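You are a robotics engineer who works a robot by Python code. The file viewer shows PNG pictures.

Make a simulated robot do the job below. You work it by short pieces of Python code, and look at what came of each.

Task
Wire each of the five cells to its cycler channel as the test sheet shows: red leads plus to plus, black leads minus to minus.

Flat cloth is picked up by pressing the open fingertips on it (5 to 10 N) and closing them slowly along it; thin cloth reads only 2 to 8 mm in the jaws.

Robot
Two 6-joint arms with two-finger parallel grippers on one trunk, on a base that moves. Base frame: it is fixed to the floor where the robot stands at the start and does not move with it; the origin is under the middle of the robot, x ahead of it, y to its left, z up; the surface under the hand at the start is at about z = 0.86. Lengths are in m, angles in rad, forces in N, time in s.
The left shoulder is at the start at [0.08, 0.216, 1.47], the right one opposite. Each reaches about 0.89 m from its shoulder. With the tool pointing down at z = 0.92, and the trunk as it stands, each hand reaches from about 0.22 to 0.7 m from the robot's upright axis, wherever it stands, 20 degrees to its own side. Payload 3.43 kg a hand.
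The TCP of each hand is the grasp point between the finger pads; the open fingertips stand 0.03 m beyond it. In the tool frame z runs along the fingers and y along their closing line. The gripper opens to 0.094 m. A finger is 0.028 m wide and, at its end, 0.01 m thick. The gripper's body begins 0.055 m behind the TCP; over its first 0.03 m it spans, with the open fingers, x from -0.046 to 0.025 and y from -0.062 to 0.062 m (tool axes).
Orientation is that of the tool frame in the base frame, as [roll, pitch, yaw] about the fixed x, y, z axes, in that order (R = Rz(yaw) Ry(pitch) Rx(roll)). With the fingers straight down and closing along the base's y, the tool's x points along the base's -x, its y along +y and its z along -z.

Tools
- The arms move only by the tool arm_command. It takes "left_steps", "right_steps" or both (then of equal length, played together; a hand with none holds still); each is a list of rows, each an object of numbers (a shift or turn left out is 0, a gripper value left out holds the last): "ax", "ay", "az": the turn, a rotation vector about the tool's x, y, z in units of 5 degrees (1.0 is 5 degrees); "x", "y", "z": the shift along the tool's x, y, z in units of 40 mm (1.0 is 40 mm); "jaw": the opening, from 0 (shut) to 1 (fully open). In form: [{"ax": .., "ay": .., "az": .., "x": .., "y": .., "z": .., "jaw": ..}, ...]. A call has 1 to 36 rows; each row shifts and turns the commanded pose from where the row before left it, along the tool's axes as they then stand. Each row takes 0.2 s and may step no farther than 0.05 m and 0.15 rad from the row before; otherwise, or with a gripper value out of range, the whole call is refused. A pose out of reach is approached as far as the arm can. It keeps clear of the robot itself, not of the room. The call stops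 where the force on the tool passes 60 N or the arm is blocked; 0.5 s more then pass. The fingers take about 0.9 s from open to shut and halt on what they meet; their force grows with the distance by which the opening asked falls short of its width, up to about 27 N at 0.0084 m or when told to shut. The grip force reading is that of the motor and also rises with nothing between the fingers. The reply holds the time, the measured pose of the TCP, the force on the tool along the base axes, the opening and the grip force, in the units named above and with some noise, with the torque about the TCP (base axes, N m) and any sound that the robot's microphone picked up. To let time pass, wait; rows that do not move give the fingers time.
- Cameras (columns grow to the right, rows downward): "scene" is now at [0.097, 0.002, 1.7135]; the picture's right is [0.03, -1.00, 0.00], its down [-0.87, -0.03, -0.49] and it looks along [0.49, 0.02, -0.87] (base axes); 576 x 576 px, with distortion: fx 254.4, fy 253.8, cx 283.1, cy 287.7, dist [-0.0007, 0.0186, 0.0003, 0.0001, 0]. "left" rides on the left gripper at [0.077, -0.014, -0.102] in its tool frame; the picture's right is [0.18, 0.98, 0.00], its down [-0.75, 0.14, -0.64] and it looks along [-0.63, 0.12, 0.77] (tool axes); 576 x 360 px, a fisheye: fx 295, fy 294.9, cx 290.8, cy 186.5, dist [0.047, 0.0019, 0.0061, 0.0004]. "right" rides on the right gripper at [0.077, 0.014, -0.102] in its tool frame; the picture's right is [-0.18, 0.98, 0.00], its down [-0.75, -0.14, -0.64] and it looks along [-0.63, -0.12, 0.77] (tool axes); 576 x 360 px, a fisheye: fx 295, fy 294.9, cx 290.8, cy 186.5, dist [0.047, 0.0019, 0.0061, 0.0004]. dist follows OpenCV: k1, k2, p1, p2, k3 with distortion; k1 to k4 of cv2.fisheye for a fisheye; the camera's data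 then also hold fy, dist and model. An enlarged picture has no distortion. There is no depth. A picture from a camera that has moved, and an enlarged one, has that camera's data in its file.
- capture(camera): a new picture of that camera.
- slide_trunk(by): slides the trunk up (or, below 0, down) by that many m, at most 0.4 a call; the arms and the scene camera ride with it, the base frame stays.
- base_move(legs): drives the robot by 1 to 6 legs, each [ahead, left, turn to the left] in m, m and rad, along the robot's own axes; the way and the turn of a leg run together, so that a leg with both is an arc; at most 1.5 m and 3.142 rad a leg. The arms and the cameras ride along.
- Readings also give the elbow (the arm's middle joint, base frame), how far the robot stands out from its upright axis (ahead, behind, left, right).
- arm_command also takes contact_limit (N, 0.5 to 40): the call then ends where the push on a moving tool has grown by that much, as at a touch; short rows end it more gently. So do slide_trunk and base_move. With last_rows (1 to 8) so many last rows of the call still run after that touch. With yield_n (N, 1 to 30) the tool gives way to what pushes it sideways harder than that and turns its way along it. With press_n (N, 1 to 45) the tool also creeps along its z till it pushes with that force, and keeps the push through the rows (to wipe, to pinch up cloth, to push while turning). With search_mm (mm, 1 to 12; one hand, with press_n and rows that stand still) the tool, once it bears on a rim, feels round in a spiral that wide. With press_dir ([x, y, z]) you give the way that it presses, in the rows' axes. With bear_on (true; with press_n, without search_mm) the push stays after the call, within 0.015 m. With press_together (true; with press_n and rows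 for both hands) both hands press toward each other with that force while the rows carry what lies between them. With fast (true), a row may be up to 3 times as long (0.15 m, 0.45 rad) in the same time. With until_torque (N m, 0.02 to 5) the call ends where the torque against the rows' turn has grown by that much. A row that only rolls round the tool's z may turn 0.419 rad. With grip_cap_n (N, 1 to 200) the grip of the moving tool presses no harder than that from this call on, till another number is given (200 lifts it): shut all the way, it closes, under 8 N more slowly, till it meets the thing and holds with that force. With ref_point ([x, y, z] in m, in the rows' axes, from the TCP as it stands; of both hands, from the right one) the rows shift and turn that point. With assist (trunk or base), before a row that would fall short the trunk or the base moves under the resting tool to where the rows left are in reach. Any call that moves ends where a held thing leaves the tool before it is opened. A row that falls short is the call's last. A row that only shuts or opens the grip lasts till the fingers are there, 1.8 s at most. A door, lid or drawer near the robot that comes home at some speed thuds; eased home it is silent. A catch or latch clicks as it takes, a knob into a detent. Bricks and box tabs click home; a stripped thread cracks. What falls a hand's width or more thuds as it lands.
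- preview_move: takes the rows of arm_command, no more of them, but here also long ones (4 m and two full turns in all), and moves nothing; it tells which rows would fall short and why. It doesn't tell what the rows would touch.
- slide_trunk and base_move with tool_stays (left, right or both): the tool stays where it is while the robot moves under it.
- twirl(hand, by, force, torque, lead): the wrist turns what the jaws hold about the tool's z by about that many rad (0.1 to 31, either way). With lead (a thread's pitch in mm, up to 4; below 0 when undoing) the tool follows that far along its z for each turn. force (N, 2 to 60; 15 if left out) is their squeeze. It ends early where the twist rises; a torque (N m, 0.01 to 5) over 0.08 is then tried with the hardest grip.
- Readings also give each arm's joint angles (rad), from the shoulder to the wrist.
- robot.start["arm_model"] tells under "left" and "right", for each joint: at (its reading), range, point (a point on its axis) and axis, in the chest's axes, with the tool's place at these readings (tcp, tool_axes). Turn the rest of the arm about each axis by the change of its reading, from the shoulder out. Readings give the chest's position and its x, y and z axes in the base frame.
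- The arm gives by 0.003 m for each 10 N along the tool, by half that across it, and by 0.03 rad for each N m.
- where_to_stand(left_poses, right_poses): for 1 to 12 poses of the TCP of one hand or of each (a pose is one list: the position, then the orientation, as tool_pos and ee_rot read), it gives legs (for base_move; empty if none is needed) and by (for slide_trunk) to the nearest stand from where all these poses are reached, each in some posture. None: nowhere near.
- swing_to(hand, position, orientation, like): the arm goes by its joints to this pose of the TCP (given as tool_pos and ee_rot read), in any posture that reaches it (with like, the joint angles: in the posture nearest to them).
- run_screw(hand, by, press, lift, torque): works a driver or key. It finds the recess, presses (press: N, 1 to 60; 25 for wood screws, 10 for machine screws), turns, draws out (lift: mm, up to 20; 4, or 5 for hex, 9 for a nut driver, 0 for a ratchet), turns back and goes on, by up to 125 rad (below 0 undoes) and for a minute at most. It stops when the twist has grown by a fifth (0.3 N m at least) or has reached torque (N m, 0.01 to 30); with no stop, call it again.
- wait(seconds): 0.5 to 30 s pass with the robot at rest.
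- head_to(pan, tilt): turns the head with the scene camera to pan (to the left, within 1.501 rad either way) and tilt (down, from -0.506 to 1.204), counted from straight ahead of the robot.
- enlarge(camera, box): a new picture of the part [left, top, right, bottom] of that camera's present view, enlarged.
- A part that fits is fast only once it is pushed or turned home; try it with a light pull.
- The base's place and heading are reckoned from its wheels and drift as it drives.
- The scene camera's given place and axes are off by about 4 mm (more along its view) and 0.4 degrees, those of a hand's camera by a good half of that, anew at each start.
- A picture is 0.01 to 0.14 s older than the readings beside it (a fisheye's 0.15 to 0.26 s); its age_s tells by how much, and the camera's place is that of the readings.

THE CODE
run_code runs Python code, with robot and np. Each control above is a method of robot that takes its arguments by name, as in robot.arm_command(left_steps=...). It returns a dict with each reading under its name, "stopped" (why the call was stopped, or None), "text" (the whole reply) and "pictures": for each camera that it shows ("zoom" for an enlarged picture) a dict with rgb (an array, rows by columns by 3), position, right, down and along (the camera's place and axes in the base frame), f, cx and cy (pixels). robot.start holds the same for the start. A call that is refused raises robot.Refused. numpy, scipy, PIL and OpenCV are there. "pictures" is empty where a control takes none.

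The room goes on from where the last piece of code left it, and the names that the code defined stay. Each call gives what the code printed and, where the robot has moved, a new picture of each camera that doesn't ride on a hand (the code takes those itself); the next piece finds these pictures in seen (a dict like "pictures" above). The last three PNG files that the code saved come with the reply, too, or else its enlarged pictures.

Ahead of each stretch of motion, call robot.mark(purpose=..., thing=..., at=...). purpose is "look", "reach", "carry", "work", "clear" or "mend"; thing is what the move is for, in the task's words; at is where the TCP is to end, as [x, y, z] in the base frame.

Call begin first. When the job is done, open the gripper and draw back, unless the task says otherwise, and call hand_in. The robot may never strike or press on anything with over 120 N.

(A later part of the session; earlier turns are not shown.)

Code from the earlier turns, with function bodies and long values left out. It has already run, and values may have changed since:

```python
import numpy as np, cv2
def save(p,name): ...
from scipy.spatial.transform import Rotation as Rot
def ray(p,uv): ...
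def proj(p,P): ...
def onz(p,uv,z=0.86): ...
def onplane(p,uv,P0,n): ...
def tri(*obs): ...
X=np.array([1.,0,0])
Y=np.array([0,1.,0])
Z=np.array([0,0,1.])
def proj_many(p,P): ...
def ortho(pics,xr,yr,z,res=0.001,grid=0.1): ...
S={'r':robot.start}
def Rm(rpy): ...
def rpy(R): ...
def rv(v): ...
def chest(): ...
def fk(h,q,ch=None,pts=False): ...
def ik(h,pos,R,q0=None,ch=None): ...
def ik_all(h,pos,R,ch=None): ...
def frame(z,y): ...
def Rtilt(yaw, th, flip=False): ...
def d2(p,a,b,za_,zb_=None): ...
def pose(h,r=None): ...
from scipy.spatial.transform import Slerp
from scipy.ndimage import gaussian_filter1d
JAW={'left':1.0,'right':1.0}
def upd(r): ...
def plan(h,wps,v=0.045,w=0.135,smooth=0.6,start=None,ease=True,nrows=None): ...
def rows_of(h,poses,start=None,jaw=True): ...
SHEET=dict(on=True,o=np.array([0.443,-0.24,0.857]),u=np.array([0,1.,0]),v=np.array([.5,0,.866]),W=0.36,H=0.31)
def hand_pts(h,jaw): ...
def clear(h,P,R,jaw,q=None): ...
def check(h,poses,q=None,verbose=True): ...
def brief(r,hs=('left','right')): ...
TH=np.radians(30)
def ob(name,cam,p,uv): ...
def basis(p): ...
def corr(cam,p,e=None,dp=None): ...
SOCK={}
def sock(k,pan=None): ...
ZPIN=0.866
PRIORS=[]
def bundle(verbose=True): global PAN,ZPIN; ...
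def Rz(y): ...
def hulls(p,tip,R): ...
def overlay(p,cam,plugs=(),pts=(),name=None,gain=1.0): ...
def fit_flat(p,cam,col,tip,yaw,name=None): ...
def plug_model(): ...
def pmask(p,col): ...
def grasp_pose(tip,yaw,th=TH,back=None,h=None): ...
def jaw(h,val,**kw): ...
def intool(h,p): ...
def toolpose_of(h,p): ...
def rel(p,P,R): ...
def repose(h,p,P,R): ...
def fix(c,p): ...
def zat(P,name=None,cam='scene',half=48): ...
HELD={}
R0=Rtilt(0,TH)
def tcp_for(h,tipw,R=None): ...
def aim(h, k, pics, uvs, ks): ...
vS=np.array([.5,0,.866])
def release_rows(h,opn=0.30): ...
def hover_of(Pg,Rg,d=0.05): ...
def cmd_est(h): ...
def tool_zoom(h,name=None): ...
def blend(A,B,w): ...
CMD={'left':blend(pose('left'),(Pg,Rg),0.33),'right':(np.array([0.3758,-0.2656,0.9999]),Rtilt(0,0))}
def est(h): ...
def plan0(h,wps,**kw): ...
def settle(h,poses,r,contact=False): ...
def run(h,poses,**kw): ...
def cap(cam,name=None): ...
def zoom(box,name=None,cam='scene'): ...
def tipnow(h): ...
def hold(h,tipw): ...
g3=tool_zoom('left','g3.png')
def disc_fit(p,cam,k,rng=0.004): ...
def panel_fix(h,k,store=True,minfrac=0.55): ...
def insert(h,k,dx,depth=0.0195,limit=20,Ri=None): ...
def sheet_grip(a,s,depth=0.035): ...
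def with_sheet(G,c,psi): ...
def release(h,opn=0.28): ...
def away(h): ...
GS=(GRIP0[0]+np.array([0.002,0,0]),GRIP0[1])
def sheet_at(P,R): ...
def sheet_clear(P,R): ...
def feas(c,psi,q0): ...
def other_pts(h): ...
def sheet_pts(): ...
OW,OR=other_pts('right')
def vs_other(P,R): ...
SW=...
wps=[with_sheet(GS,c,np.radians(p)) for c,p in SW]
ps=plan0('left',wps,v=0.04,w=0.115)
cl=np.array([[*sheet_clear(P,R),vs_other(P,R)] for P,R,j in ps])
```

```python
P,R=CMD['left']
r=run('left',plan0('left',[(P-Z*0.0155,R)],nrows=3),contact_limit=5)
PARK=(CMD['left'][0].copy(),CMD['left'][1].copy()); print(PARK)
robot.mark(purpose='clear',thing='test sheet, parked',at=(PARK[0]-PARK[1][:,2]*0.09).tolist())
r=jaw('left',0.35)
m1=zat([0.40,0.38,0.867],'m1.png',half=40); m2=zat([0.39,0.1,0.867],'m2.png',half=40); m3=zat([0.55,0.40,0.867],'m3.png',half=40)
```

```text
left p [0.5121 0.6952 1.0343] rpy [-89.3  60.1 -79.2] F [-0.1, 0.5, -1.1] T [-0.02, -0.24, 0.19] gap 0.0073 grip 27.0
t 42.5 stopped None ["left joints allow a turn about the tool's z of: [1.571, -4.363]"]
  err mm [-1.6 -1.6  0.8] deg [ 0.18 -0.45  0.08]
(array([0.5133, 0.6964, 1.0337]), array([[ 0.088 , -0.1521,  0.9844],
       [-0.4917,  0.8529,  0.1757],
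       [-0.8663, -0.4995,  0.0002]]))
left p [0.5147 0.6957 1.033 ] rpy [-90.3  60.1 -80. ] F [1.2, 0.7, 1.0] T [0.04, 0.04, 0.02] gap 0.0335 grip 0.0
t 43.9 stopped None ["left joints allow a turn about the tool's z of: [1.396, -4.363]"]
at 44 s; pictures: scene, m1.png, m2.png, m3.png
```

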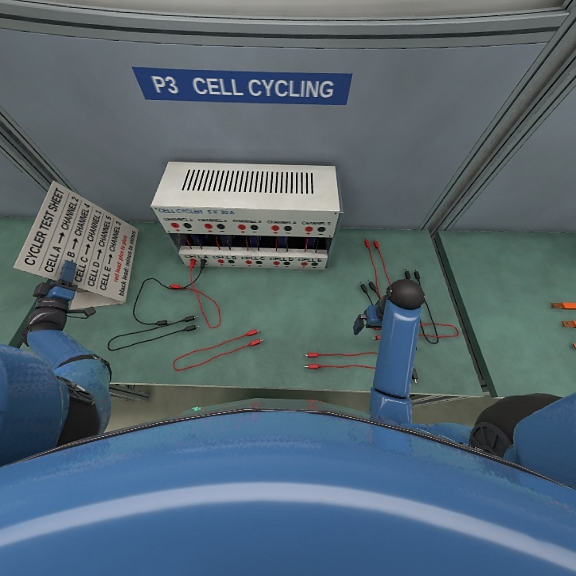

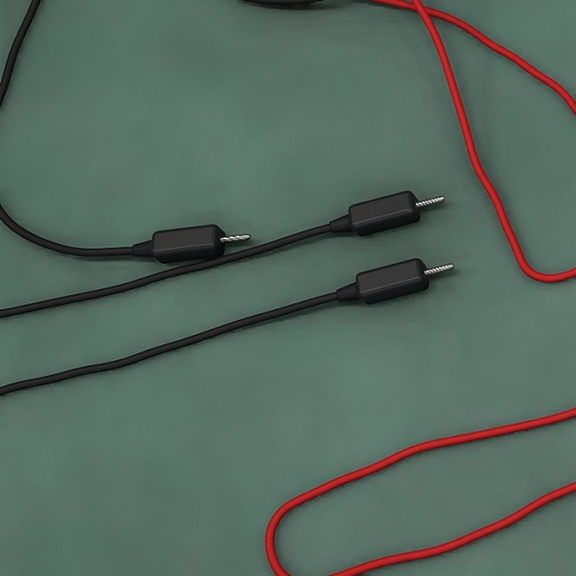

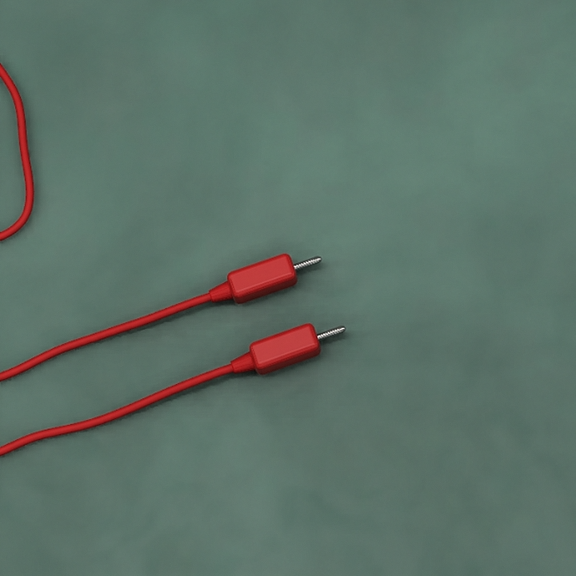

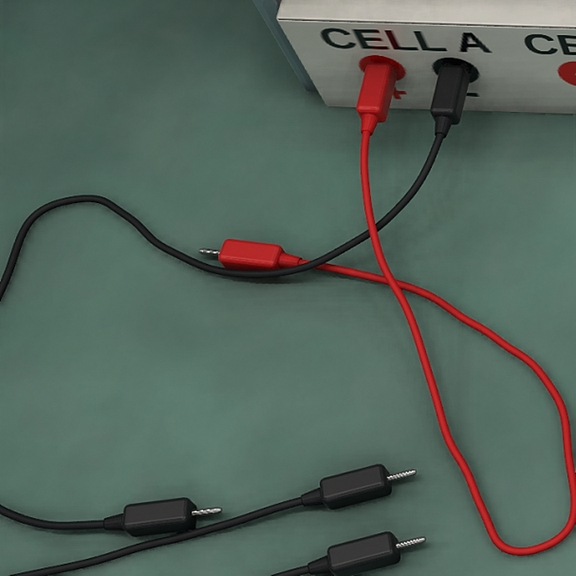

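```python
for k in SOCK:
    if k in ('A+','A-'): continue
    zz=zat(sock(k),None,'scene',half=40); d,fr,uv=disc_fit(zz,'scene',k); print(k,(d*1e3).round(1),round(fr,2),end=' | ')
    if fr>.85: ob(k,'scene',zz,uv)
PT=bundle()
def click(p,cam,a,b,col,name=None):
    q=corr(cam,p); A=onz(q,a,ZPIN); B=onz(q,b,ZPIN); return fit_flat(p,cam,col,A,np.arctan2(A[1]-B[1],A[0]-B[0]),name)
B2a=click(m1,'scene',(444,199),(331,227),'black','f1.png'); R2a=click(m2,'scene',(321,259),(211,296),'red','f2.png')
```

```text
1+ [-0.3  0.4] 1.0 | 1- [-0.2  0.1] 1.0 | B+ [-0.2  0.9] 1.0 | B- [-0.1  0.7] 1.0 | 2+ [-0.   0.1] 1.0 | 2- [-0.1  0.2] 1.0 | C+ [0.1 0.7] 1.0 | C- [0.  0.7] 1.0 | 3+ [0.1 0. ] 1.0 | 3- [-0.1 -0. ] 1.0 | D+ [0.2 0.6] 1.0 | D- [0.1 0.5] 1.0 | 4+ [ 0.2 -0. ] 1.0 | 4- [ 0. -0.] 1.0 | E+ [0.3 0.4] 1.0 | E- [0.3 0.3] 1.0 | 5+ [ 0.2 -0.1] 1.0 | 5- [ 0.1 -0.1] 1.0 | cost 19.670927424344587
scene [ 0.5 -1.7  3.5] [ 0.03  0.19 -0.16]
left [-0.   0.9 -3.1] [ 0.02  0.03 -0.06]
right [-0.4  0.4  0.6] [ 0.02 -0.06  0.29]
PAN [ 0.6678  0.3658  0.9017 -0.0002  0.1941  0.0005  0.1078  0.04  ] sd [0.0006 0.0005 0.0009 0.0019 0.001  0.001  0.0002 0.0002] ZPIN 0.8688569668000125 0.0009548765852732919
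fit scene tip [0.4483 0.3134 0.8689] yaw -72.0 score 0.28
fit scene tip [0.4058 0.0861 0.8689] yaw -67.8 score 0.43
at 44 s; pictures: f1.png, f2.png
```

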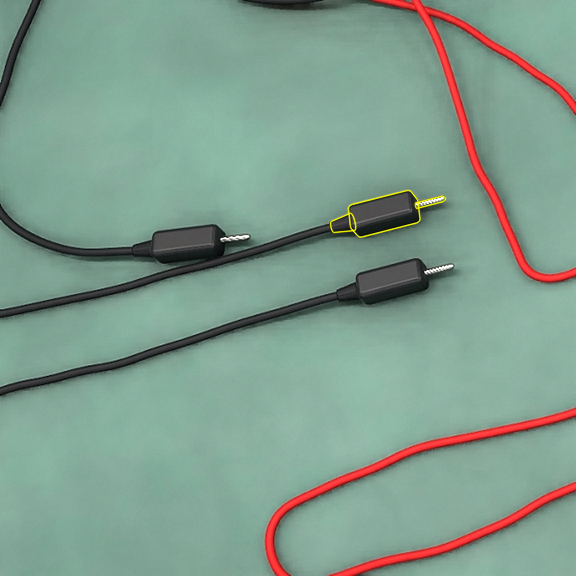

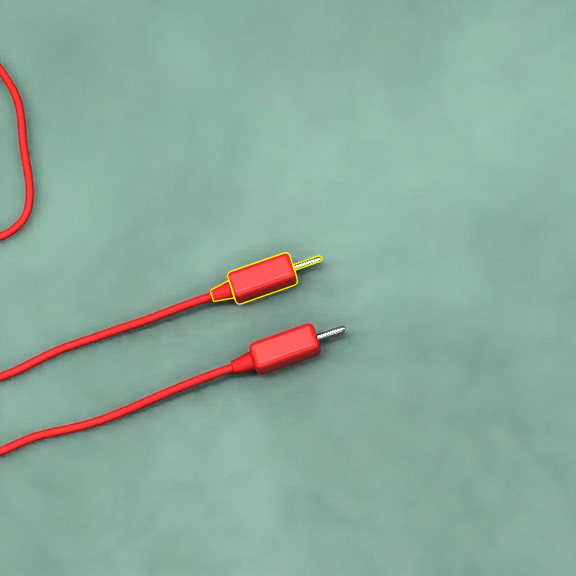

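```python
PRIORS.append(lambda pan,zp,Pn:(zp-0.8672)/0.0003)
PT=bundle()
print([onplane(corr('left',intool('left',g3)),uv,[0,0,0.029],Z) for uv in ((206,115),(324,140))])
tip,yaw=click(m1,'scene',(444,199),(331,227),'black')
Pg,Rg=grasp_pose(tip,yaw); hv=hover_of(Pg,Rg,0.05)
SHEET.update(on=True,o=np.array([0.497,0.59,0.864])+Rz(np.radians(100))@np.array([0,-0.358,0]),u=Rz(np.radians(100))@Y,v=Rz(np.radians(100))@vS)
P,R=CMD['left']
ps=plan0('left',[(P-R[:,2]*0.095,R),(np.array([0.39,0.58,1.03]),blend((0,R),(0,Rg),0.3)[1]),(np.array([0.41,0.46,1.0]),blend((0,R),(0,Rg),0.75)[1],0.28),(hv,Rg,0.28)])
check('left',ps)
q=np.array(S['r']['left_joint angles'])
for P_,R_,j in ps:
    q,e=ik('left',P_,R_,q); print(P_.round(3),q.round(2),round(e,4),{k:round(v,3) for k,v in clear('left',P_,R_,j,q).items()})
```

```text
cost 21.03592078994597
scene [ 1.  -1.   3.1] [ 0.01  0.2  -0.13]
left [-0.1 -0.3 -3.2] [ 0.03  0.   -0.05]
right [-1.2 -0.3  0.1] [ 0.05 -0.09  0.27]
PAN [ 0.6676  0.3655  0.9005 -0.0008  0.1943  0.0006  0.1079  0.04  ] sd [0.0006 0.0005 0.0005 0.0018 0.001  0.001  0.0002 0.0002] ZPIN 0.8673520338551535 0.0002990012742703043
[array([ 0.0142, -0.0078,  0.029 ]), array([0.0135, 0.0075, 0.029 ])]
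fit scene tip [0.4478 0.3133 0.8674] yaw -72.0 score 0.28
left 18 rows; ik err 0.0000 dq 0.15 {'table': (0.05, 17), 'cycler': (0.178, 17), 'sheet': (0.013, 0)} q [ 0.69  0.15  0.    1.55  0.51 -1.87 -1.84]
[0.491 0.692 1.034] [ 1.13  0.46  0.    0.82  1.77 -0.98 -1.4 ] 0.0 {'table': np.float64(0.085), 'cycler': np.float64(0.277), 'sheet': np.float64(0.013)}
[0.449 0.684 1.034] [ 1.2   0.36  0.    0.97  1.71 -1.05 -1.32] 0.0 {'table': np.float64(0.085), 'cycler': np.float64(0.294), 'sheet': np.float64(0.014)}
[0.421 0.67  1.033] [ 1.26  0.31  0.    1.07  1.64 -1.13 -1.29] 0.0 {'table': np.float64(0.085), 'cycler': np.float64(0.302), 'sheet': np.float64(0.03)}
[0.411 0.649 1.033] [ 1.28  0.28  0.    1.13  1.57 -1.24 -1.3 ] 0.0 {'table': np.float64(0.085), 'cycler': np.float64(0.295), 'sheet': np.float64(0.039)}
[0.404 0.626 1.032] [ 1.29  0.26  0.    1.19  1.49 -1.34 -1.32] 0.0 {'table': np.float64(0.086), 'cycler': np.float64(0.288), 'sheet': np.float64(0.051)}
[0.397 0.604 1.031] [ 1.3   0.24  0.    1.25  1.42 -1.44 -1.35] 0.0 {'table': np.float64(0.09), 'cycler': np.float64(0.282), 'sheet': np.float64(0.069)}
[0.393 0.583 1.029] [ 1.29  0.22  0.    1.31  1.35 -1.53 -1.38] 0.0 {'table': np.float64(0.093), 'cycler': np.float64(0.276), 'sheet': np.float64(0.087)}
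[0.393 0.564 1.026] [ 1.27  0.22  0.    1.34  1.29 -1.6  -1.42] 0.0 {'table': np.float64(0.096), 'cycler': np.float64(0.269), 'sheet': np.float64(0.099)}
[0.396 0.546 1.021] [ 1.24  0.21  0.    1.38  1.22 -1.66 -1.46] 0.0 {'table': np.float64(0.1), 'cycler': np.float64(0.262), 'sheet': np.float64(0.11)}
[0.399 0.528 1.017] [ 1.2   0.21  0.    1.41  1.14 -1.72 -1.51] 0.0 {'table': np.float64(0.104), 'cycler': np.float64(0.25), 'sheet': np.float64(0.12)}
[0.402 0.51  1.012] [ 1.16  0.21  0.    1.45  1.07 -1.77 -1.55] 0.0 {'table': np.float64(0.109), 'cycler': np.float64(0.239), 'sheet': np.float64(0.12)}
[0.405 0.492 1.008] [ 1.11  0.2   0.    1.48  0.99 -1.81 -1.59] 0.0 {'table': np.float64(0.115), 'cycler': np.float64(0.23), 'sheet': np.float64(0.122)}
[0.408 0.474 1.003] [ 1.05  0.19  0.    1.52  0.92 -1.85 -1.63] 0.0 {'table': np.float64(0.113), 'cycler': np.float64(0.223), 'sheet': np.float64(0.127)}
[0.411 0.455 0.995] [ 0.98  0.19  0.    1.55  0.83 -1.88 -1.68] 0.0 {'table': np.float64(0.104), 'cycler': np.float64(0.218), 'sheet': np.float64(0.136)}
[0.415 0.434 0.981] [ 0.91  0.17  0.    1.56  0.74 -1.89 -1.73] 0.0 {'table': np.float64(0.089), 'cycler': np.float64(0.207), 'sheet': np.float64(0.146)}
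[0.419 0.413 0.966] [ 0.83  0.16  0.    1.56  0.65 -1.89 -1.78] 0.0 {'table': np.float64(0.073), 'cycler': np.float64(0.193), 'sheet': np.float64(0.158)}
[0.424 0.392 0.951] [ 0.74  0.15  0.    1.56  0.55 -1.88 -1.82] 0.0 {'table': np.float64(0.058), 'cycler': np.float64(0.183), 'sheet': np.float64(0.159)}
[0.426 0.381 0.943] [ 0.69  0.15  0.    1.55  0.51 -1.87 -1.84] 0.0 {'table': np.float64(0.05), 'cycler': np.float64(0.178), 'sheet': np.float64(0.159)}
at 44 s; pictures: none, as the robot has not moved
```

```python
def plan(h,wps,v=0.044,w=0.132,smooth=0.6,start=None,ease=True,nrows=None):
    p0,R0_=start or pose(h)
    P=[p0];Rs=[R0_];J=[JAW[h]];F=[1]
    for wp in wps:
        P.append(np.array(wp[0],float));Rs.append(Rs[-1] if wp[1] is None else wp[1]);J.append(J[-1] if len(wp)<3 or wp[2] is None else wp[2]);F.append(wp[3] if len(wp)>3 else 1)
    s=[0]
    for i in range(1,len(P)):
        s.append(s[-1]+max(np.linalg.norm(P[i]-P[i-1])/v,np.linalg.norm(Rot.from_matrix(Rs[i]@Rs[i-1].T).as_rotvec())/w,1e-3)/F[i])
    s=np.array(s);N=800;t=np.linspace(0,s[-1],N)
    pp=np.stack([np.interp(t,s,np.array(P)[:,k]) for k in range(3)],1)
    qq=Slerp(s,Rot.from_matrix(np.array(Rs)))(np.clip(t,0,s[-1])).as_quat()
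    for i in range(1,N):
        if qq[i]@qq[i-1]<0: qq[i]*=-1
    jj=np.interp(t,s,J)
    def sm(a):
        if smooth<=0 or len(P)<3: return a
        ext=np.r_[2*a[0]-a[:0:-1],a,2*a[-1]-a[-2::-1]]
        return gaussian_filter1d(ext,min(smooth/s[-1]*N,N/5),axis=0)[N-1:2*N-1]
    pp=sm(pp);qq=sm(qq);qq/=np.linalg.norm(qq,axis=1)[:,None]
    n=nrows or int(np.ceil(s[-1]))+(1 if ease and s[-1]>1 else 0); n=max(n,1)
    wgt=np.ones(n)
    if ease and n>=3: wgt[0]=wgt[-1]=0.5
    u=np.cumsum(wgt)/wgt.sum(); out=[]
    for x in u:
        i=int(round(x*(N-1))); out.append((pp[i],Rot.from_quat(qq[i]).as_matrix(),float(jj[i])))
    out[-1]=(P[-1],Rs[-1],J[-1])
    return out
OPN=0.28
def down_to(Pg,Rg,opn=OPN): return [(hover_of(Pg,Rg,0.05),Rg,opn),(Pg-Rg[:,2]*0.02,Rg,opn,0.7),(Pg,Rg,opn,0.35)]
def look_grasp(h,col,tip,yaw,name='f1.png'):
    g=tool_zoom(h); t_,yw=fit_flat(g,h,col,tip,yaw,name)
    P,R=est(h); print('  vs plan mm',((t_-tip)*1e3).round(1),'yaw diff %.1f'%np.degrees(yw-yaw))
    hold(h,t_*0.65+tip*0.35); return t_,yw
robot.mark(purpose='reach',thing='black lead for cell C, first plug',at=Pg.tolist())
ps=plan0('left',[(P-R[:,2]*0.095,R),(np.array([0.39,0.58,1.03]),blend((0,R),(0,Rg),0.3)[1]),(np.array([0.41,0.46,1.0]),blend((0,R),(0,Rg),0.75)[1],OPN)]+down_to(Pg,Rg))
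e,w,q=check('left',ps)
r=run('left',ps)
look_grasp('left','black',tip,yaw)
```

```text
left 21 rows; ik err 0.0000 dq 0.15 {'table': (0.002, 20), 'cycler': (0.171, 20), 'sheet': (0.013, 0)} q [ 0.64  0.13  0.    1.42  0.5  -1.71 -1.86]
left p [0.4323 0.3567 0.8957] rpy [-179.6   30.1  108.3] F [0.4, 0.4, -0.5] T [-0.01, 0.01, -0.01] gap 0.0264 grip 0.0
t 48.5 stopped None ["left joints allow a turn about the tool's z of: [1.047, -4.712]"]
  err mm [-1.3 -0.4  1.1] deg [-0.19  0.33  0.14]
fit left tip [0.4482 0.3138 0.8674] yaw -71.5 score 0.20
  vs plan mm [0.4 0.5 0. ] yaw diff 0.5
tip in tool [-0.0257  0.0012  0.0471]
at 49 s; pictures: scene, f1.png
```

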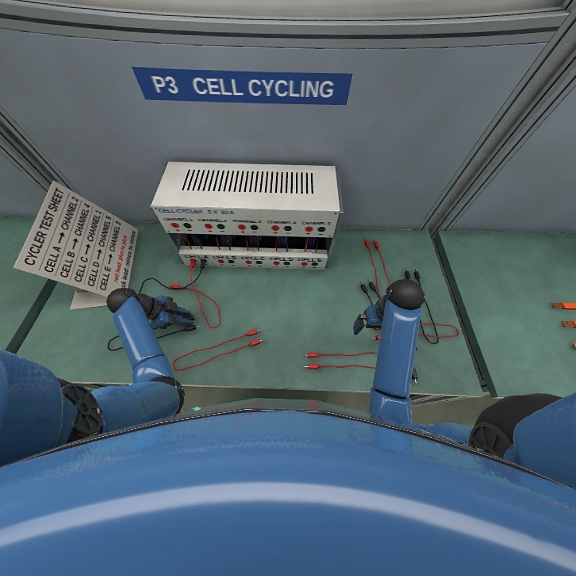

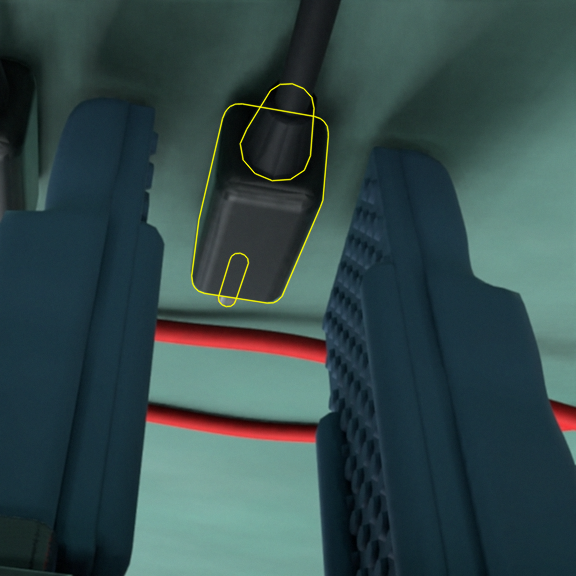

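```python
def carry(h,k,via,thing,go=True,**kw):
    pre=tcp_for(h,sock(k)-X*0.012)
    ps=plan0(h,via+[(pre-X*0.018+Z*0.002,R0,None,0.8),(pre,R0,None,0.45)],**kw)
    e,w,q=check(h,ps)
    if e>1e-3 or not go: print('NOT RUN'); return None
    robot.mark(purpose='carry',thing=thing,at=(pre+X*0.026).tolist())
    r=run(h,ps); return at_socket(h,k)
def at_socket(h,k):
    dx=panel_fix(h,k)
    if dx is not None: print('  tip-sock mm',((tipnow(h)+dx-sock(k))*1e3).round(1))
    cap(h,'h1.png'); h2=tool_zoom(h); overlay(h2,h,[(tipnow(h),est(h)[1]@R0.T)],[sock(k)-(0 if dx is None else dx)],'h2.png',gain=1.6)
    return dx
r=jaw('left',0)
P,R=CMD['left']; pre=tcp_for('left',sock('C-')-X*0.012)
dx=carry('left','C-',[(P+Z*0.045,R),(np.array([0.48,0.22,0.97]),Rtilt(np.radians(-35),TH)),(pre-X*0.055+Z*0.02+Y*0.005,Rtilt(np.radians(-4),TH))],'black lead to cell C minus')
```

```text
left p [0.4325 0.3567 0.8954] rpy [-179.6   30.1  108.3] F [-0.4, -0.3, 0.9] T [0.0, 0.02, 0.03] gap 0.0131 grip 27.2
t 49.3 stopped None ["left joints allow a turn about the tool's z of: [1.047, -4.712]"]
left 14 rows; ik err 0.0000 dq 0.23 {'table': (0.02, 0), 'cycler': (0.03, 13), 'sheet': (0.163, 0)} q [-0.25  0.24  0.    1.39 -0.14 -1.12  0.27]
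left p [0.6095 0.1095 0.9288] rpy [-179.9   30.   179.8] F [-0.1, -0.1, 0.5] T [-0.01, 0.0, 0.01] gap 0.0131 grip 27.2
t 52.6 stopped None ["left joints allow a turn about the tool's z of: [3.142, -2.618]"]
  err mm [-0.1 -0.1  0.4] deg [-0.08  0.03 -0.25]
   B+ [1.23 0.92] seen 1.00
   B- [1.23 0.97] seen 1.00
   C+ [1.32 0.98] seen 0.32
   C- [1.04 0.88] seen 0.21
   D+ [1.46 0.87] seen 1.00
   D- [1.56 0.85] seen 1.00
   E+ [2.01 0.74] seen 1.00
  tool is off by mm [-0.34 -1.48 -0.72]
  tip-sock mm [-12.4  -1.7  -0.5]
at 53 s; pictures: scene, h1.png, h2.png
```

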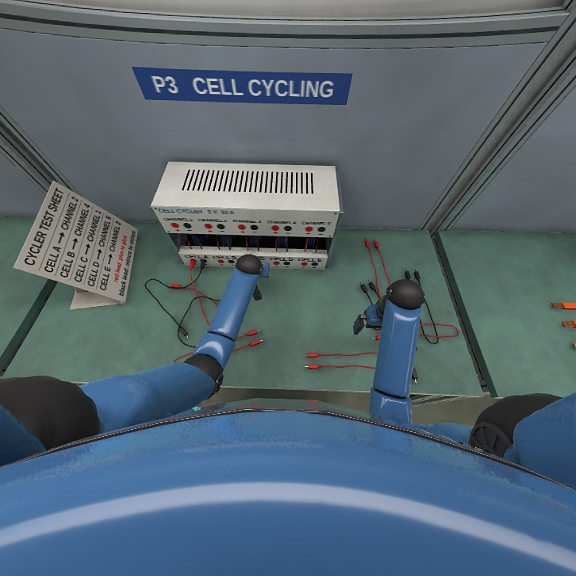

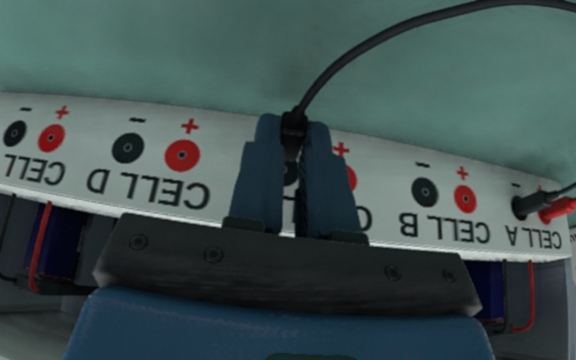

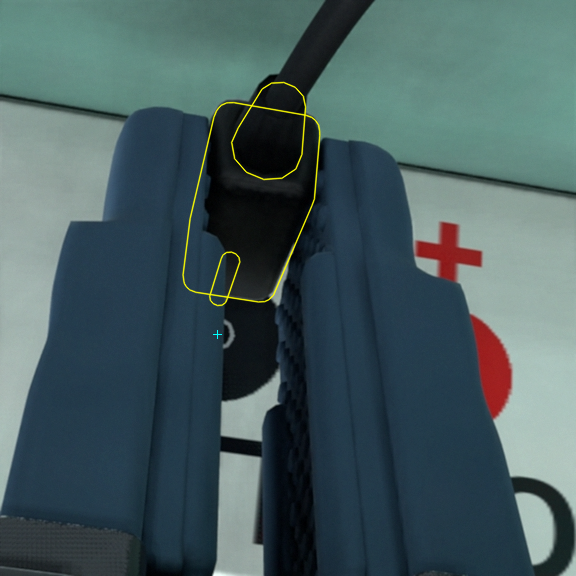

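```python
DONE={'A-':'black','A+':'red'}
def push_home(h,k,dx,col):
    r=insert(h,k,dx,depth=0.0205)
    ok='snap' in r['text'] and (tipnow(h)-sock(k))[0]>0.011
    if ok:
        release(h); DONE[k]=col
    else: print('NOT SEATED')
    tool_zoom(h,'h3.png'); return ok
push_home('left','C-',dx,'black')
m1=zat([0.42,0.28,0.867],'m1.png',half=75)
```

```text
left p [0.6359 0.1108 0.9286] rpy [-179.9   29.3  179.6] F [-10.3, -0.6, -0.3] T [-0.01, 0.22, -0.05] gap 0.0131 grip 27.4
t 54.4 stopped None ["left joints allow a turn about the tool's z of: [3.142, -2.618]", 'heard: snap']
  err mm [-6.6 -0.5 -0.4] deg [-0.06  0.71 -0.36]
  tip-sock mm [14.   0.8 -0.4]
released: F [0.0, 0.1, 0.5] gap 0.026 off [-0.8 -0.6 -0.1] []
at 55 s; pictures: scene, h3.png, m1.png
```

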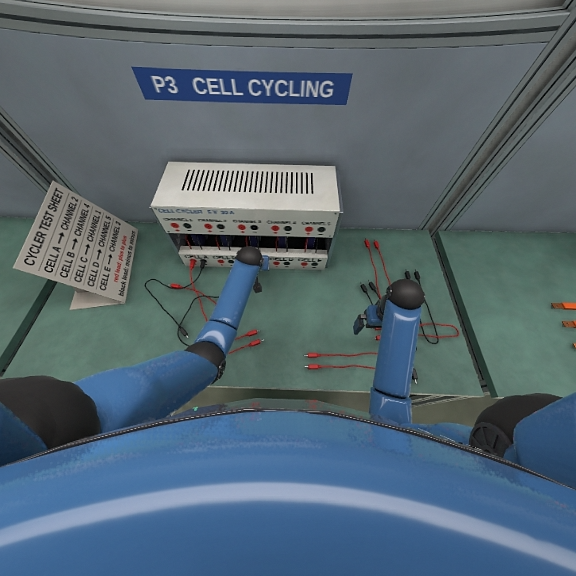

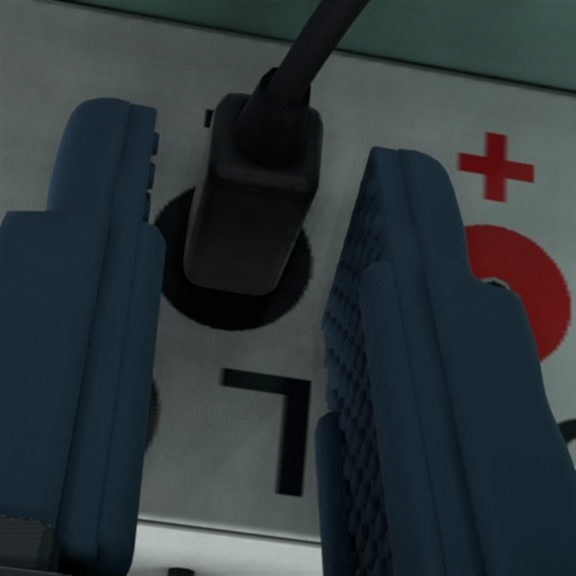

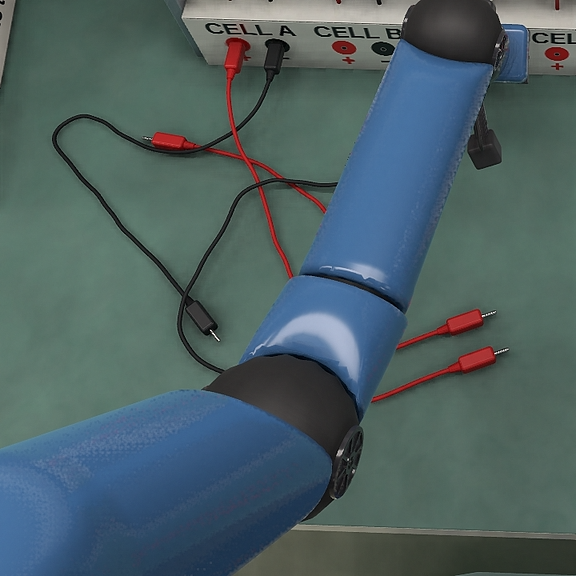

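```python
def locate(tip,yaw,col,name='f2.png',cam='scene'):
    zz=zat(np.array(tip)-Rz(yaw)[:,0]*0.03,None,cam,half=40 if cam=='scene' else 56); return fit_flat(zz,cam,col,np.array(tip,float),yaw,name)
tip,yaw=locate(R2a[0],R2a[1],'red')
Pg,Rg=grasp_pose(tip,yaw)
robot.mark(purpose='reach',thing='red lead for cell C, first plug',at=Pg.tolist())
ps=plan0('left',away('left')+[(np.array([0.47,0.135,0.99]),Rtilt(np.radians(-42),TH))]+down_to(Pg,Rg))
e,w,q=check('left',ps)
r=run('left',ps)
look_grasp('left','red',tip,yaw)
m1=zat([0.42,0.33,0.867],'m1.png',half=75)
```

```text
fit scene tip [0.4048 0.0856 0.8674] yaw -67.8 score 0.43
left 14 rows; ik err 0.0000 dq 0.18 {'table': (0.002, 13), 'cycler': (0.016, 0), 'sheet': (0.368, 11)} q [ 0.03 -0.24  0.    1.81  0.49 -1.4  -1.25]
left p [0.3871 0.1274 0.8946] rpy [-179.8   30.1  112. ] F [-0.5, -1.0, 0.1] T [-0.03, 0.01, 0.01] gap 0.026 grip 0.0
t 58.3 stopped None ["left joints allow a turn about the tool's z of: [1.745, -4.189]"]
  err mm [-0.3 -0.8  0. ] deg [-0.19  0.11 -0.28]
fit left tip [0.404  0.0883 0.8674] yaw -67.6 score 0.35
  vs plan mm [-0.8  2.7  0. ] yaw diff 0.2
tip in tool [-0.0243  0.0007  0.0455]
at 58 s; pictures: scene, f2.png, f1.png, m1.png
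```

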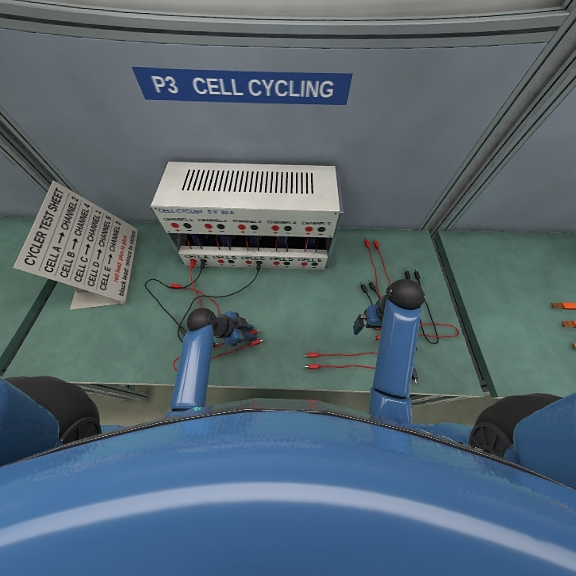

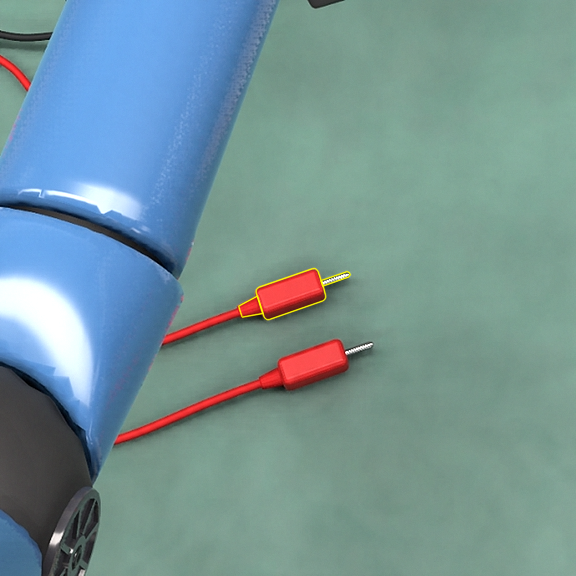

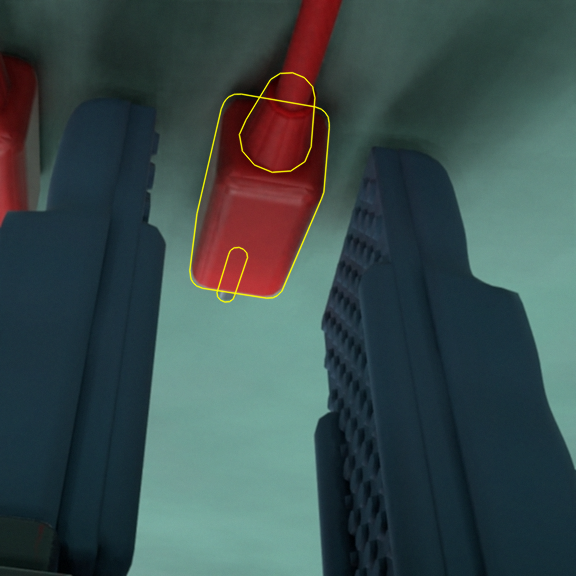

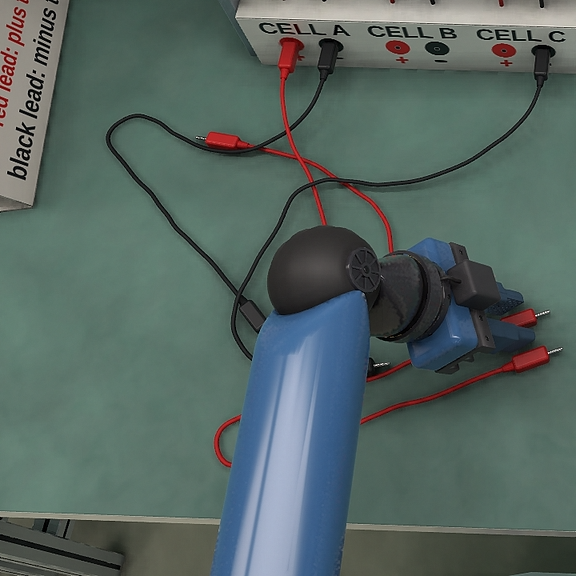

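```python
def look_grasp(h,col,tip,yaw,name='f1.png'):
    g=tool_zoom(h); t_,yw=fit_flat(g,h,col,tip,yaw,name)
    f=Rz(yaw)[:,0]; r_=(tip-t_)@f; print('  along diff %.1f mm, side %.1f mm, yaw diff %.1f'%(r_*1e3,(t_-tip)@Rz(yaw)[:,1]*1e3,np.degrees(yw-yaw)))
    hold(h,t_+f*0.5*r_-Z*0.23*r_); return t_,yw
look_grasp('left','red',tip,yaw,None)
r=jaw('left',0)
P,R=CMD['left']; pre=tcp_for('left',sock('C+')-X*0.012)
dx=carry('left','C+',[(P+Z*0.05+X*0.005,R),(np.array([0.47,0.135,0.975]),Rtilt(np.radians(-30),TH)),(pre-X*0.05+Z*0.025,Rtilt(np.radians(-2),TH))],'red lead to cell C plus')
```

```text
fit left tip [0.404  0.0883 0.8674] yaw -67.6 score 0.35
  along diff 2.8 mm, side 0.3 mm, yaw diff 0.2
tip in tool [-0.0243  0.0009  0.0463]
left p [0.3871 0.1273 0.8943] rpy [-179.8   30.1  112. ] F [0.7, -0.6, 1.0] T [0.01, 0.04, 0.0] gap 0.0128 grip 26.9
t 59.0 stopped None ["left joints allow a turn about the tool's z of: [1.745, -4.189]"]
left 13 rows; ik err 0.0000 dq 0.16 {'table': (0.021, 0), 'cycler': (0.029, 12), 'sheet': (0.374, 0)} q [-0.15  0.22  0.    1.41 -0.08 -1.11  0.17]
left p [0.6101 0.1488 0.9282] rpy [-180.    30.1  179.7] F [0.1, -0.1, -1.4] T [-0.01, -0.05, 0.0] gap 0.0128 grip 27.1
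t 62.1 stopped None ["left joints allow a turn about the tool's z of: [3.142, -2.793]"]
  err mm [-1.1 -0.9 -0.2] deg [-0.03 -0.14 -0.28]
   A- [0.98 0.79] seen 0.75
   B+ [0.61 0.94] seen 1.00
   B- [0.58 1.  ] seen 1.00
   C+ [0.52 1.05] seen 0.21
   C- [0.37 1.02] seen 0.74
   D+ [0.56 1.14] seen 1.00
   D- [0.5  1.16] seen 1.00
  tool is off by mm [ 0.11 -0.57 -1.08]
  tip-sock mm [-12.5  -1.2  -1.2]
at 62 s; pictures: scene, h1.png, h2.png
```

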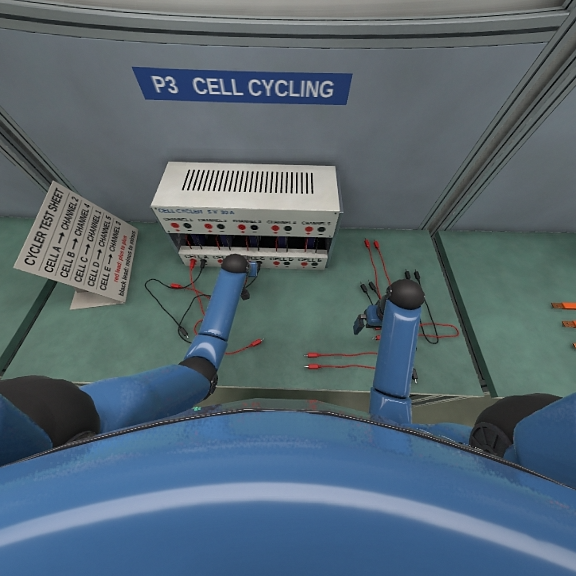

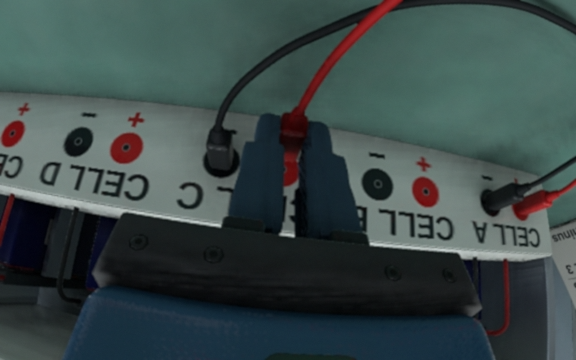

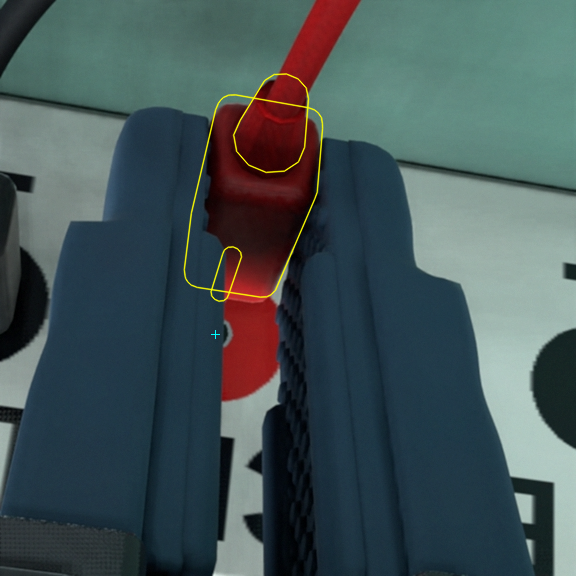

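```python
push_home('left','C+',dx+Z*0.0006,'red')
m1=zoom([290,220,490,420],'m1.png')
m2=cap('right','m2.png')
```

```text
left p [0.637  0.1505 0.9287] rpy [179.9  29.5 179.6] F [-14.5, 0.4, 2.3] T [-0.01, 0.21, 0.03] gap 0.0128 grip 26.6
t 63.7 stopped None ["left joints allow a turn about the tool's z of: [3.142, -2.793]", 'heard: snap']
  err mm [-7.  -0.2 -0.2] deg [ 0.09  0.58 -0.32]
  tip-sock mm [13.5  0.6 -0.2]
released: F [-0.5, -0.9, 0.6] gap 0.0258 off [-0.4 -0.5  0.1] []
at 65 s; pictures: scene, h3.png, m1.png, m2.png
```

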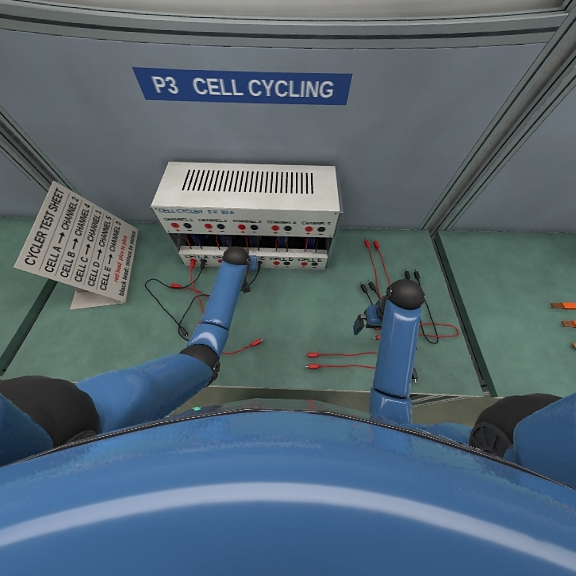

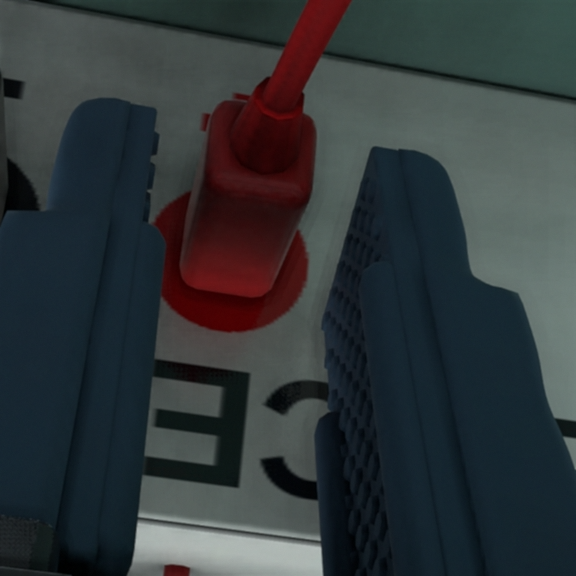

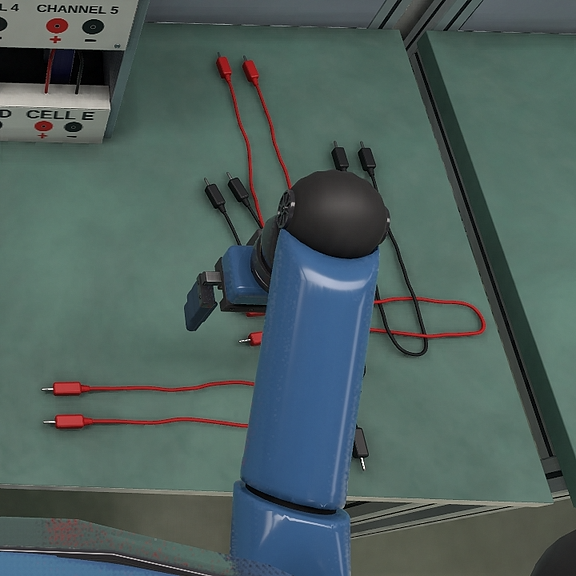

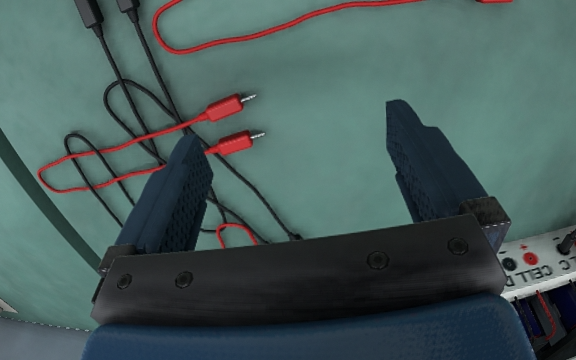

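```python
n1=zoom([20,0,280,260],'n1.png','right'); n2=zoom([190,150,320,280],'n2.png','right'); n3=zoom([30,100,170,240],'n3.png','right')
```

```text
at 65 s; pictures: n1.png, n2.png, n3.png
```

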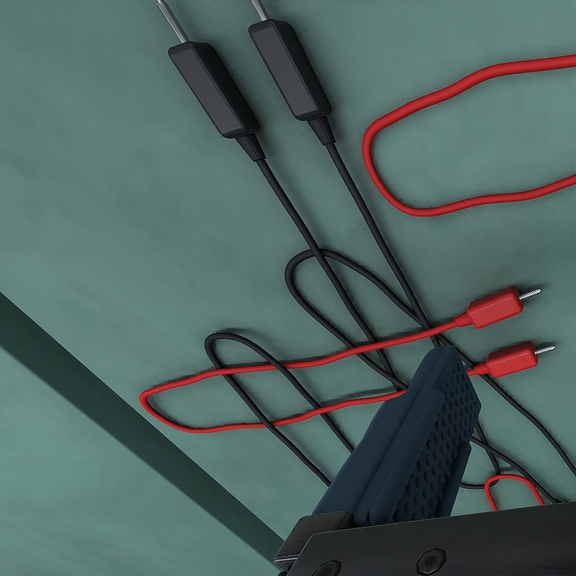

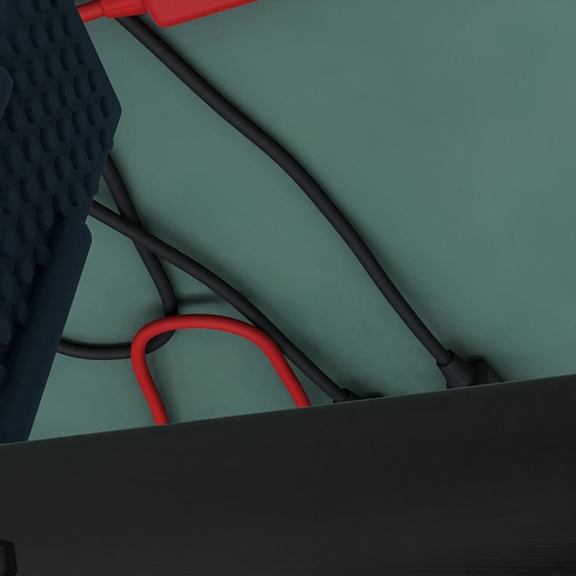

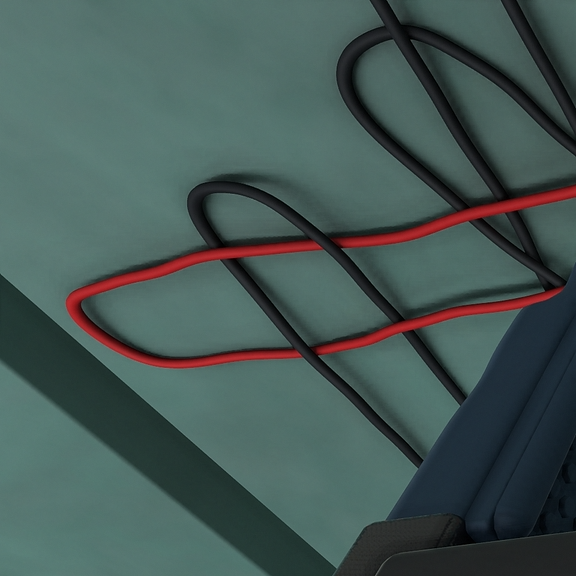

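```python
def two(p,cam,a,b):
    q=corr(cam,p); A=onz(q,a,ZPIN); B=onz(q,b,ZPIN); y=np.arctan2(A[1]-B[1],A[0]-B[0]); return B+Rz(y)[:,0]*0.055,y
PLG={}
PLG['B5o']=two(n1,'right',(160,2),(259,157)); PLG['B5i']=two(n1,'right',(254,0),(328,141))
PLG['R4n']=two(n1,'right',(541,290),(457,320)); PLG['R4f']=two(n1,'right',(555,346),(476,371))
for k,a,b in [('R3f',(42,389),(92,388)),('R3n',(43,422),(94,421)),('R5l',(220,52),(230,86)),('R5r',(245,56),(257,89)),('B3l',(205,178),(224,213)),('B3r',(227,172),(248,206)),('B4l',(335,140),(344,177)),('B4r',(362,140),(372,177))]:
    PLG[k]=two(m1,'scene',a,b)
cp,cR=chest()
def scan(h,P,R,dzs=(0.039,0,-0.06,-0.1,-0.14,-0.18)):
    o=[]
    for dz in dzs:
        best=None
        for j7 in (0,2.4,-2.4):
            q,e=ik(h,P,R,[0,.4,0,1.2,0,-1.4,j7],(cp+Z*dz,cR))
            if best is None or e<best[1]-1e-5: best=(q,e)
        q,e=best; o.append('%.2f/%.2f/%.1f'%(q[3],q[5],q[6]) if e<1e-3 else 'x%.3f'%e)
    return o
for k,(t,y) in PLG.items():
    print(k,t.round(3),round(np.degrees(y)),scan('right',*grasp_pose(t,y)))
HELD['right']=np.array([-0.026,0,0.0465])
for k in ('B+','B-','D+','E-','3+','4+','5-'): print(k,scan('right',tcp_for('right',sock(k)+X*0.02),R0))
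```

```text
B5o [ 0.242 -0.418  0.867] -177 ['1.39/-1.87/2.5', '1.53/-1.99/2.5', 'x0.035', 'x0.057', 'x0.079', 'x0.099']
B5i [ 0.243 -0.381  0.867] -178 ['1.44/-1.91/2.6', 'x0.005', 'x0.042', 'x0.064', 'x0.085', 'x0.106']
R4n [ 0.387 -0.301  0.867] 99 ['1.25/-1.78/-2.3', '1.41/-1.91/-2.3', 'x0.016', 'x0.039', 'x0.061', 'x0.081']
R4f [ 0.424 -0.303  0.867] 98 ['1.11/-1.73/-2.3', '1.28/-1.86/-2.2', 'x0.006', 'x0.030', 'x0.052', 'x0.073']
R3f [ 0.322 -0.066  0.867] 93 ['1.71/-1.49/-1.7', '1.85/-1.59/-1.6', '2.04/-1.75/-1.5', '2.16/-1.86/-1.5', '2.26/-1.98/-1.4', 'x0.014']
R3n [ 0.285 -0.067  0.867] 93 ['1.78/-1.46/-1.7', '1.92/-1.57/-1.6', '2.12/-1.73/-1.5', '2.24/-1.84/-1.5', '2.35/-1.96/-1.4', 'x0.010']
R5l [ 0.825 -0.334  0.867] 6 ['x0.063', 'x0.042', 'x0.014', '0.40/-0.84/-0.4', '0.70/-1.05/-0.4', '0.85/-1.19/-0.3']
R5r [ 0.821 -0.371  0.867] 8 ['x0.068', 'x0.047', 'x0.019', 'x0.003', '0.61/-1.03/-0.5', '0.79/-1.18/-0.5']
B3l [ 0.612 -0.286  0.867] 19 ['1.23/-1.01/-0.8', '1.38/-1.13/-0.7', '1.58/-1.31/-0.7', '1.69/-1.43/-0.6', '1.79/-1.54/-0.6', '1.87/-1.66/-0.5']
B3r [ 0.623 -0.316  0.867] 22 ['1.12/-1.02/-0.9', '1.29/-1.15/-0.8', '1.49/-1.33/-0.8', '1.60/-1.44/-0.7', '1.70/-1.55/-0.7', '1.78/-1.66/-0.6']
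B4l [ 0.676 -0.473  0.867] 0 ['0.51/-0.72/-0.8', '0.83/-0.92/-0.7', '1.11/-1.14/-0.6', '1.24/-1.26/-0.5', '1.35/-1.37/-0.5', '1.44/-1.48/-0.5']
B4r [ 0.677 -0.511  0.867] 0 ['x0.008', '0.64/-0.86/-0.8', '0.98/-1.10/-0.7', '1.13/-1.23/-0.6', '1.24/-1.35/-0.6', '1.34/-1.46/-0.6']
B+ ['x0.077', 'x0.058', 'x0.034', 'x0.021', 'x0.010', '0.22/-1.07/0.9']
B- ['x0.056', 'x0.038', 'x0.014', '0.22/-0.94/1.0', '0.63/-1.19/0.8', '0.78/-1.32/0.8']
D+ ['0.71/-0.86/0.7', '0.94/-1.02/0.6', '1.17/-1.22/0.5', '1.29/-1.33/0.5', '1.38/-1.44/0.5', '1.46/-1.55/0.5']
E- ['1.09/-0.94/0.3', '1.24/-1.07/0.3', '1.44/-1.26/0.2', '1.54/-1.38/0.2', '1.62/-1.49/0.2', '1.69/-1.60/0.2']
3+ ['1.07/-1.38/0.7', '1.15/-1.48/0.6', '1.24/-1.62/0.6', '1.27/-1.70/0.6', '1.29/-1.78/0.5', '1.30/-1.84/0.5']
4+ ['1.41/-1.48/0.5', '1.48/-1.58/0.4', '1.55/-1.73/0.4', '1.58/-1.82/0.4', '1.60/-1.90/0.4', '1.60/-1.97/0.3']
5- ['1.65/-1.53/0.2', '1.71/-1.64/0.2', '1.79/-1.79/0.2', '1.82/-1.89/0.2', '1.83/-1.98/0.2', 'x0.012']
at 65 s; pictures: none, as the robot has not moved
```

```python
def body_pts(h,P,R,j,q):
    W=hand_pts(h,j)@R.T+P; J=fk(h,q,pts=True)[2]
    A=np.array([J[3]+(J[5]-J[3])*t for t in np.linspace(0,1,10)]); U=np.array([J[1]+(J[3]-J[1])*t for t in np.linspace(0,1,6)])
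    return np.r_[W,A,U],np.r_[np.zeros(len(W)),np.full(10,.047),np.full(6,.06)]
def pad(h,ps,n,front=0):
    first=(CMD[h][0],CMD[h][1],JAW[h]); ps=[first]*front+list(ps)
    return ps+[ps[-1] if ps else first]*(n-len(ps))
def check2(pl_,pr_):
    q={h:np.array(S['r'][h+'_joint angles']) for h in ('left','right')}; o=[]
    for a,b in zip(pl_,pr_):
        B={}
        for h,(P,R,j) in (('left',a),('right',b)):
            q[h],e=ik(h,P,R,q[h]); B[h]=body_pts(h,P,R,j,q[h])
        o.append((np.linalg.norm(B['left'][0][:,None]-B['right'][0][None],axis=2)-B['left'][1][:,None]-B['right'][1][None]).min())
    print('arm to arm min %.3f at %d'%(min(o),int(np.argmin(o)))); return min(o)
def run2(pl_,pr_,**kw):
    r=upd(robot.arm_command(left_steps=rows_of('left',pl_,CMD['left']),right_steps=rows_of('right',pr_,CMD['right']),**kw)); brief(r)
    settle('left',pl_,r); settle('right',pr_,r); return r
def trunk(by,**kw):
    z0=S['r']['chest position'][2]; r=upd(robot.slide_trunk(by=by,**kw)); brief(r); print('chest',r['chest position'],r['trunk travel left (down, up)'])
    for h in CMD:
        stay=kw.get('tool_stays') in (h,'both')
        t=(CMD[h][0]+(0 if stay else Z*(r['chest position'][2]-z0)),CMD[h][1]); print('  ',h,'off',((pose(h)[0]-t[0])*1e3).round(1))
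        CMD[h]=blend(t,pose(h),0.8 if stay else 0.3)
    return r
tipL,yawL=locate(*PLG['R3f'],'red','f1.png')
zz=zat(PLG['B5i'][0]+X*0.03,None,'right',half=60); tipR,yawR=fit_flat(zz,'right','black',*PLG['B5i'],'f2.png')
robot.mark(purpose='clear',thing='red plug in cell C plus',at=(CMD['left'][0]+Z*0.03).tolist())
r=trunk(0.03)
```

```text
fit scene tip [ 0.3221 -0.0625  0.8674] yaw 92.7 score 0.43
fit right tip [ 0.2435 -0.3804  0.8674] yaw -179.1 score 0.23
left p [0.6364 0.1506 0.9588] rpy [ 179.9   29.8 -179.9] F [0.1, -0.5, 0.2] T [-0.02, 0.0, 0.01] gap 0.0258 grip 0.1
right p [ 0.3769 -0.2663  1.0299] rpy [ 180.    -0.1 -179.9] F [-1.0, -0.2, 0.6] T [0.01, 0.01, -0.01] gap 0.0941 grip 0.1
t 65.8 stopped None []
chest [-0.0003, 0.0002, 1.4955] [-0.831, 0.009]
   left off [-0.4 -0.1  4. ]
   right off [ 1.1 -0.7  4.1]
at 66 s; pictures: scene, f1.png, f2.png
```

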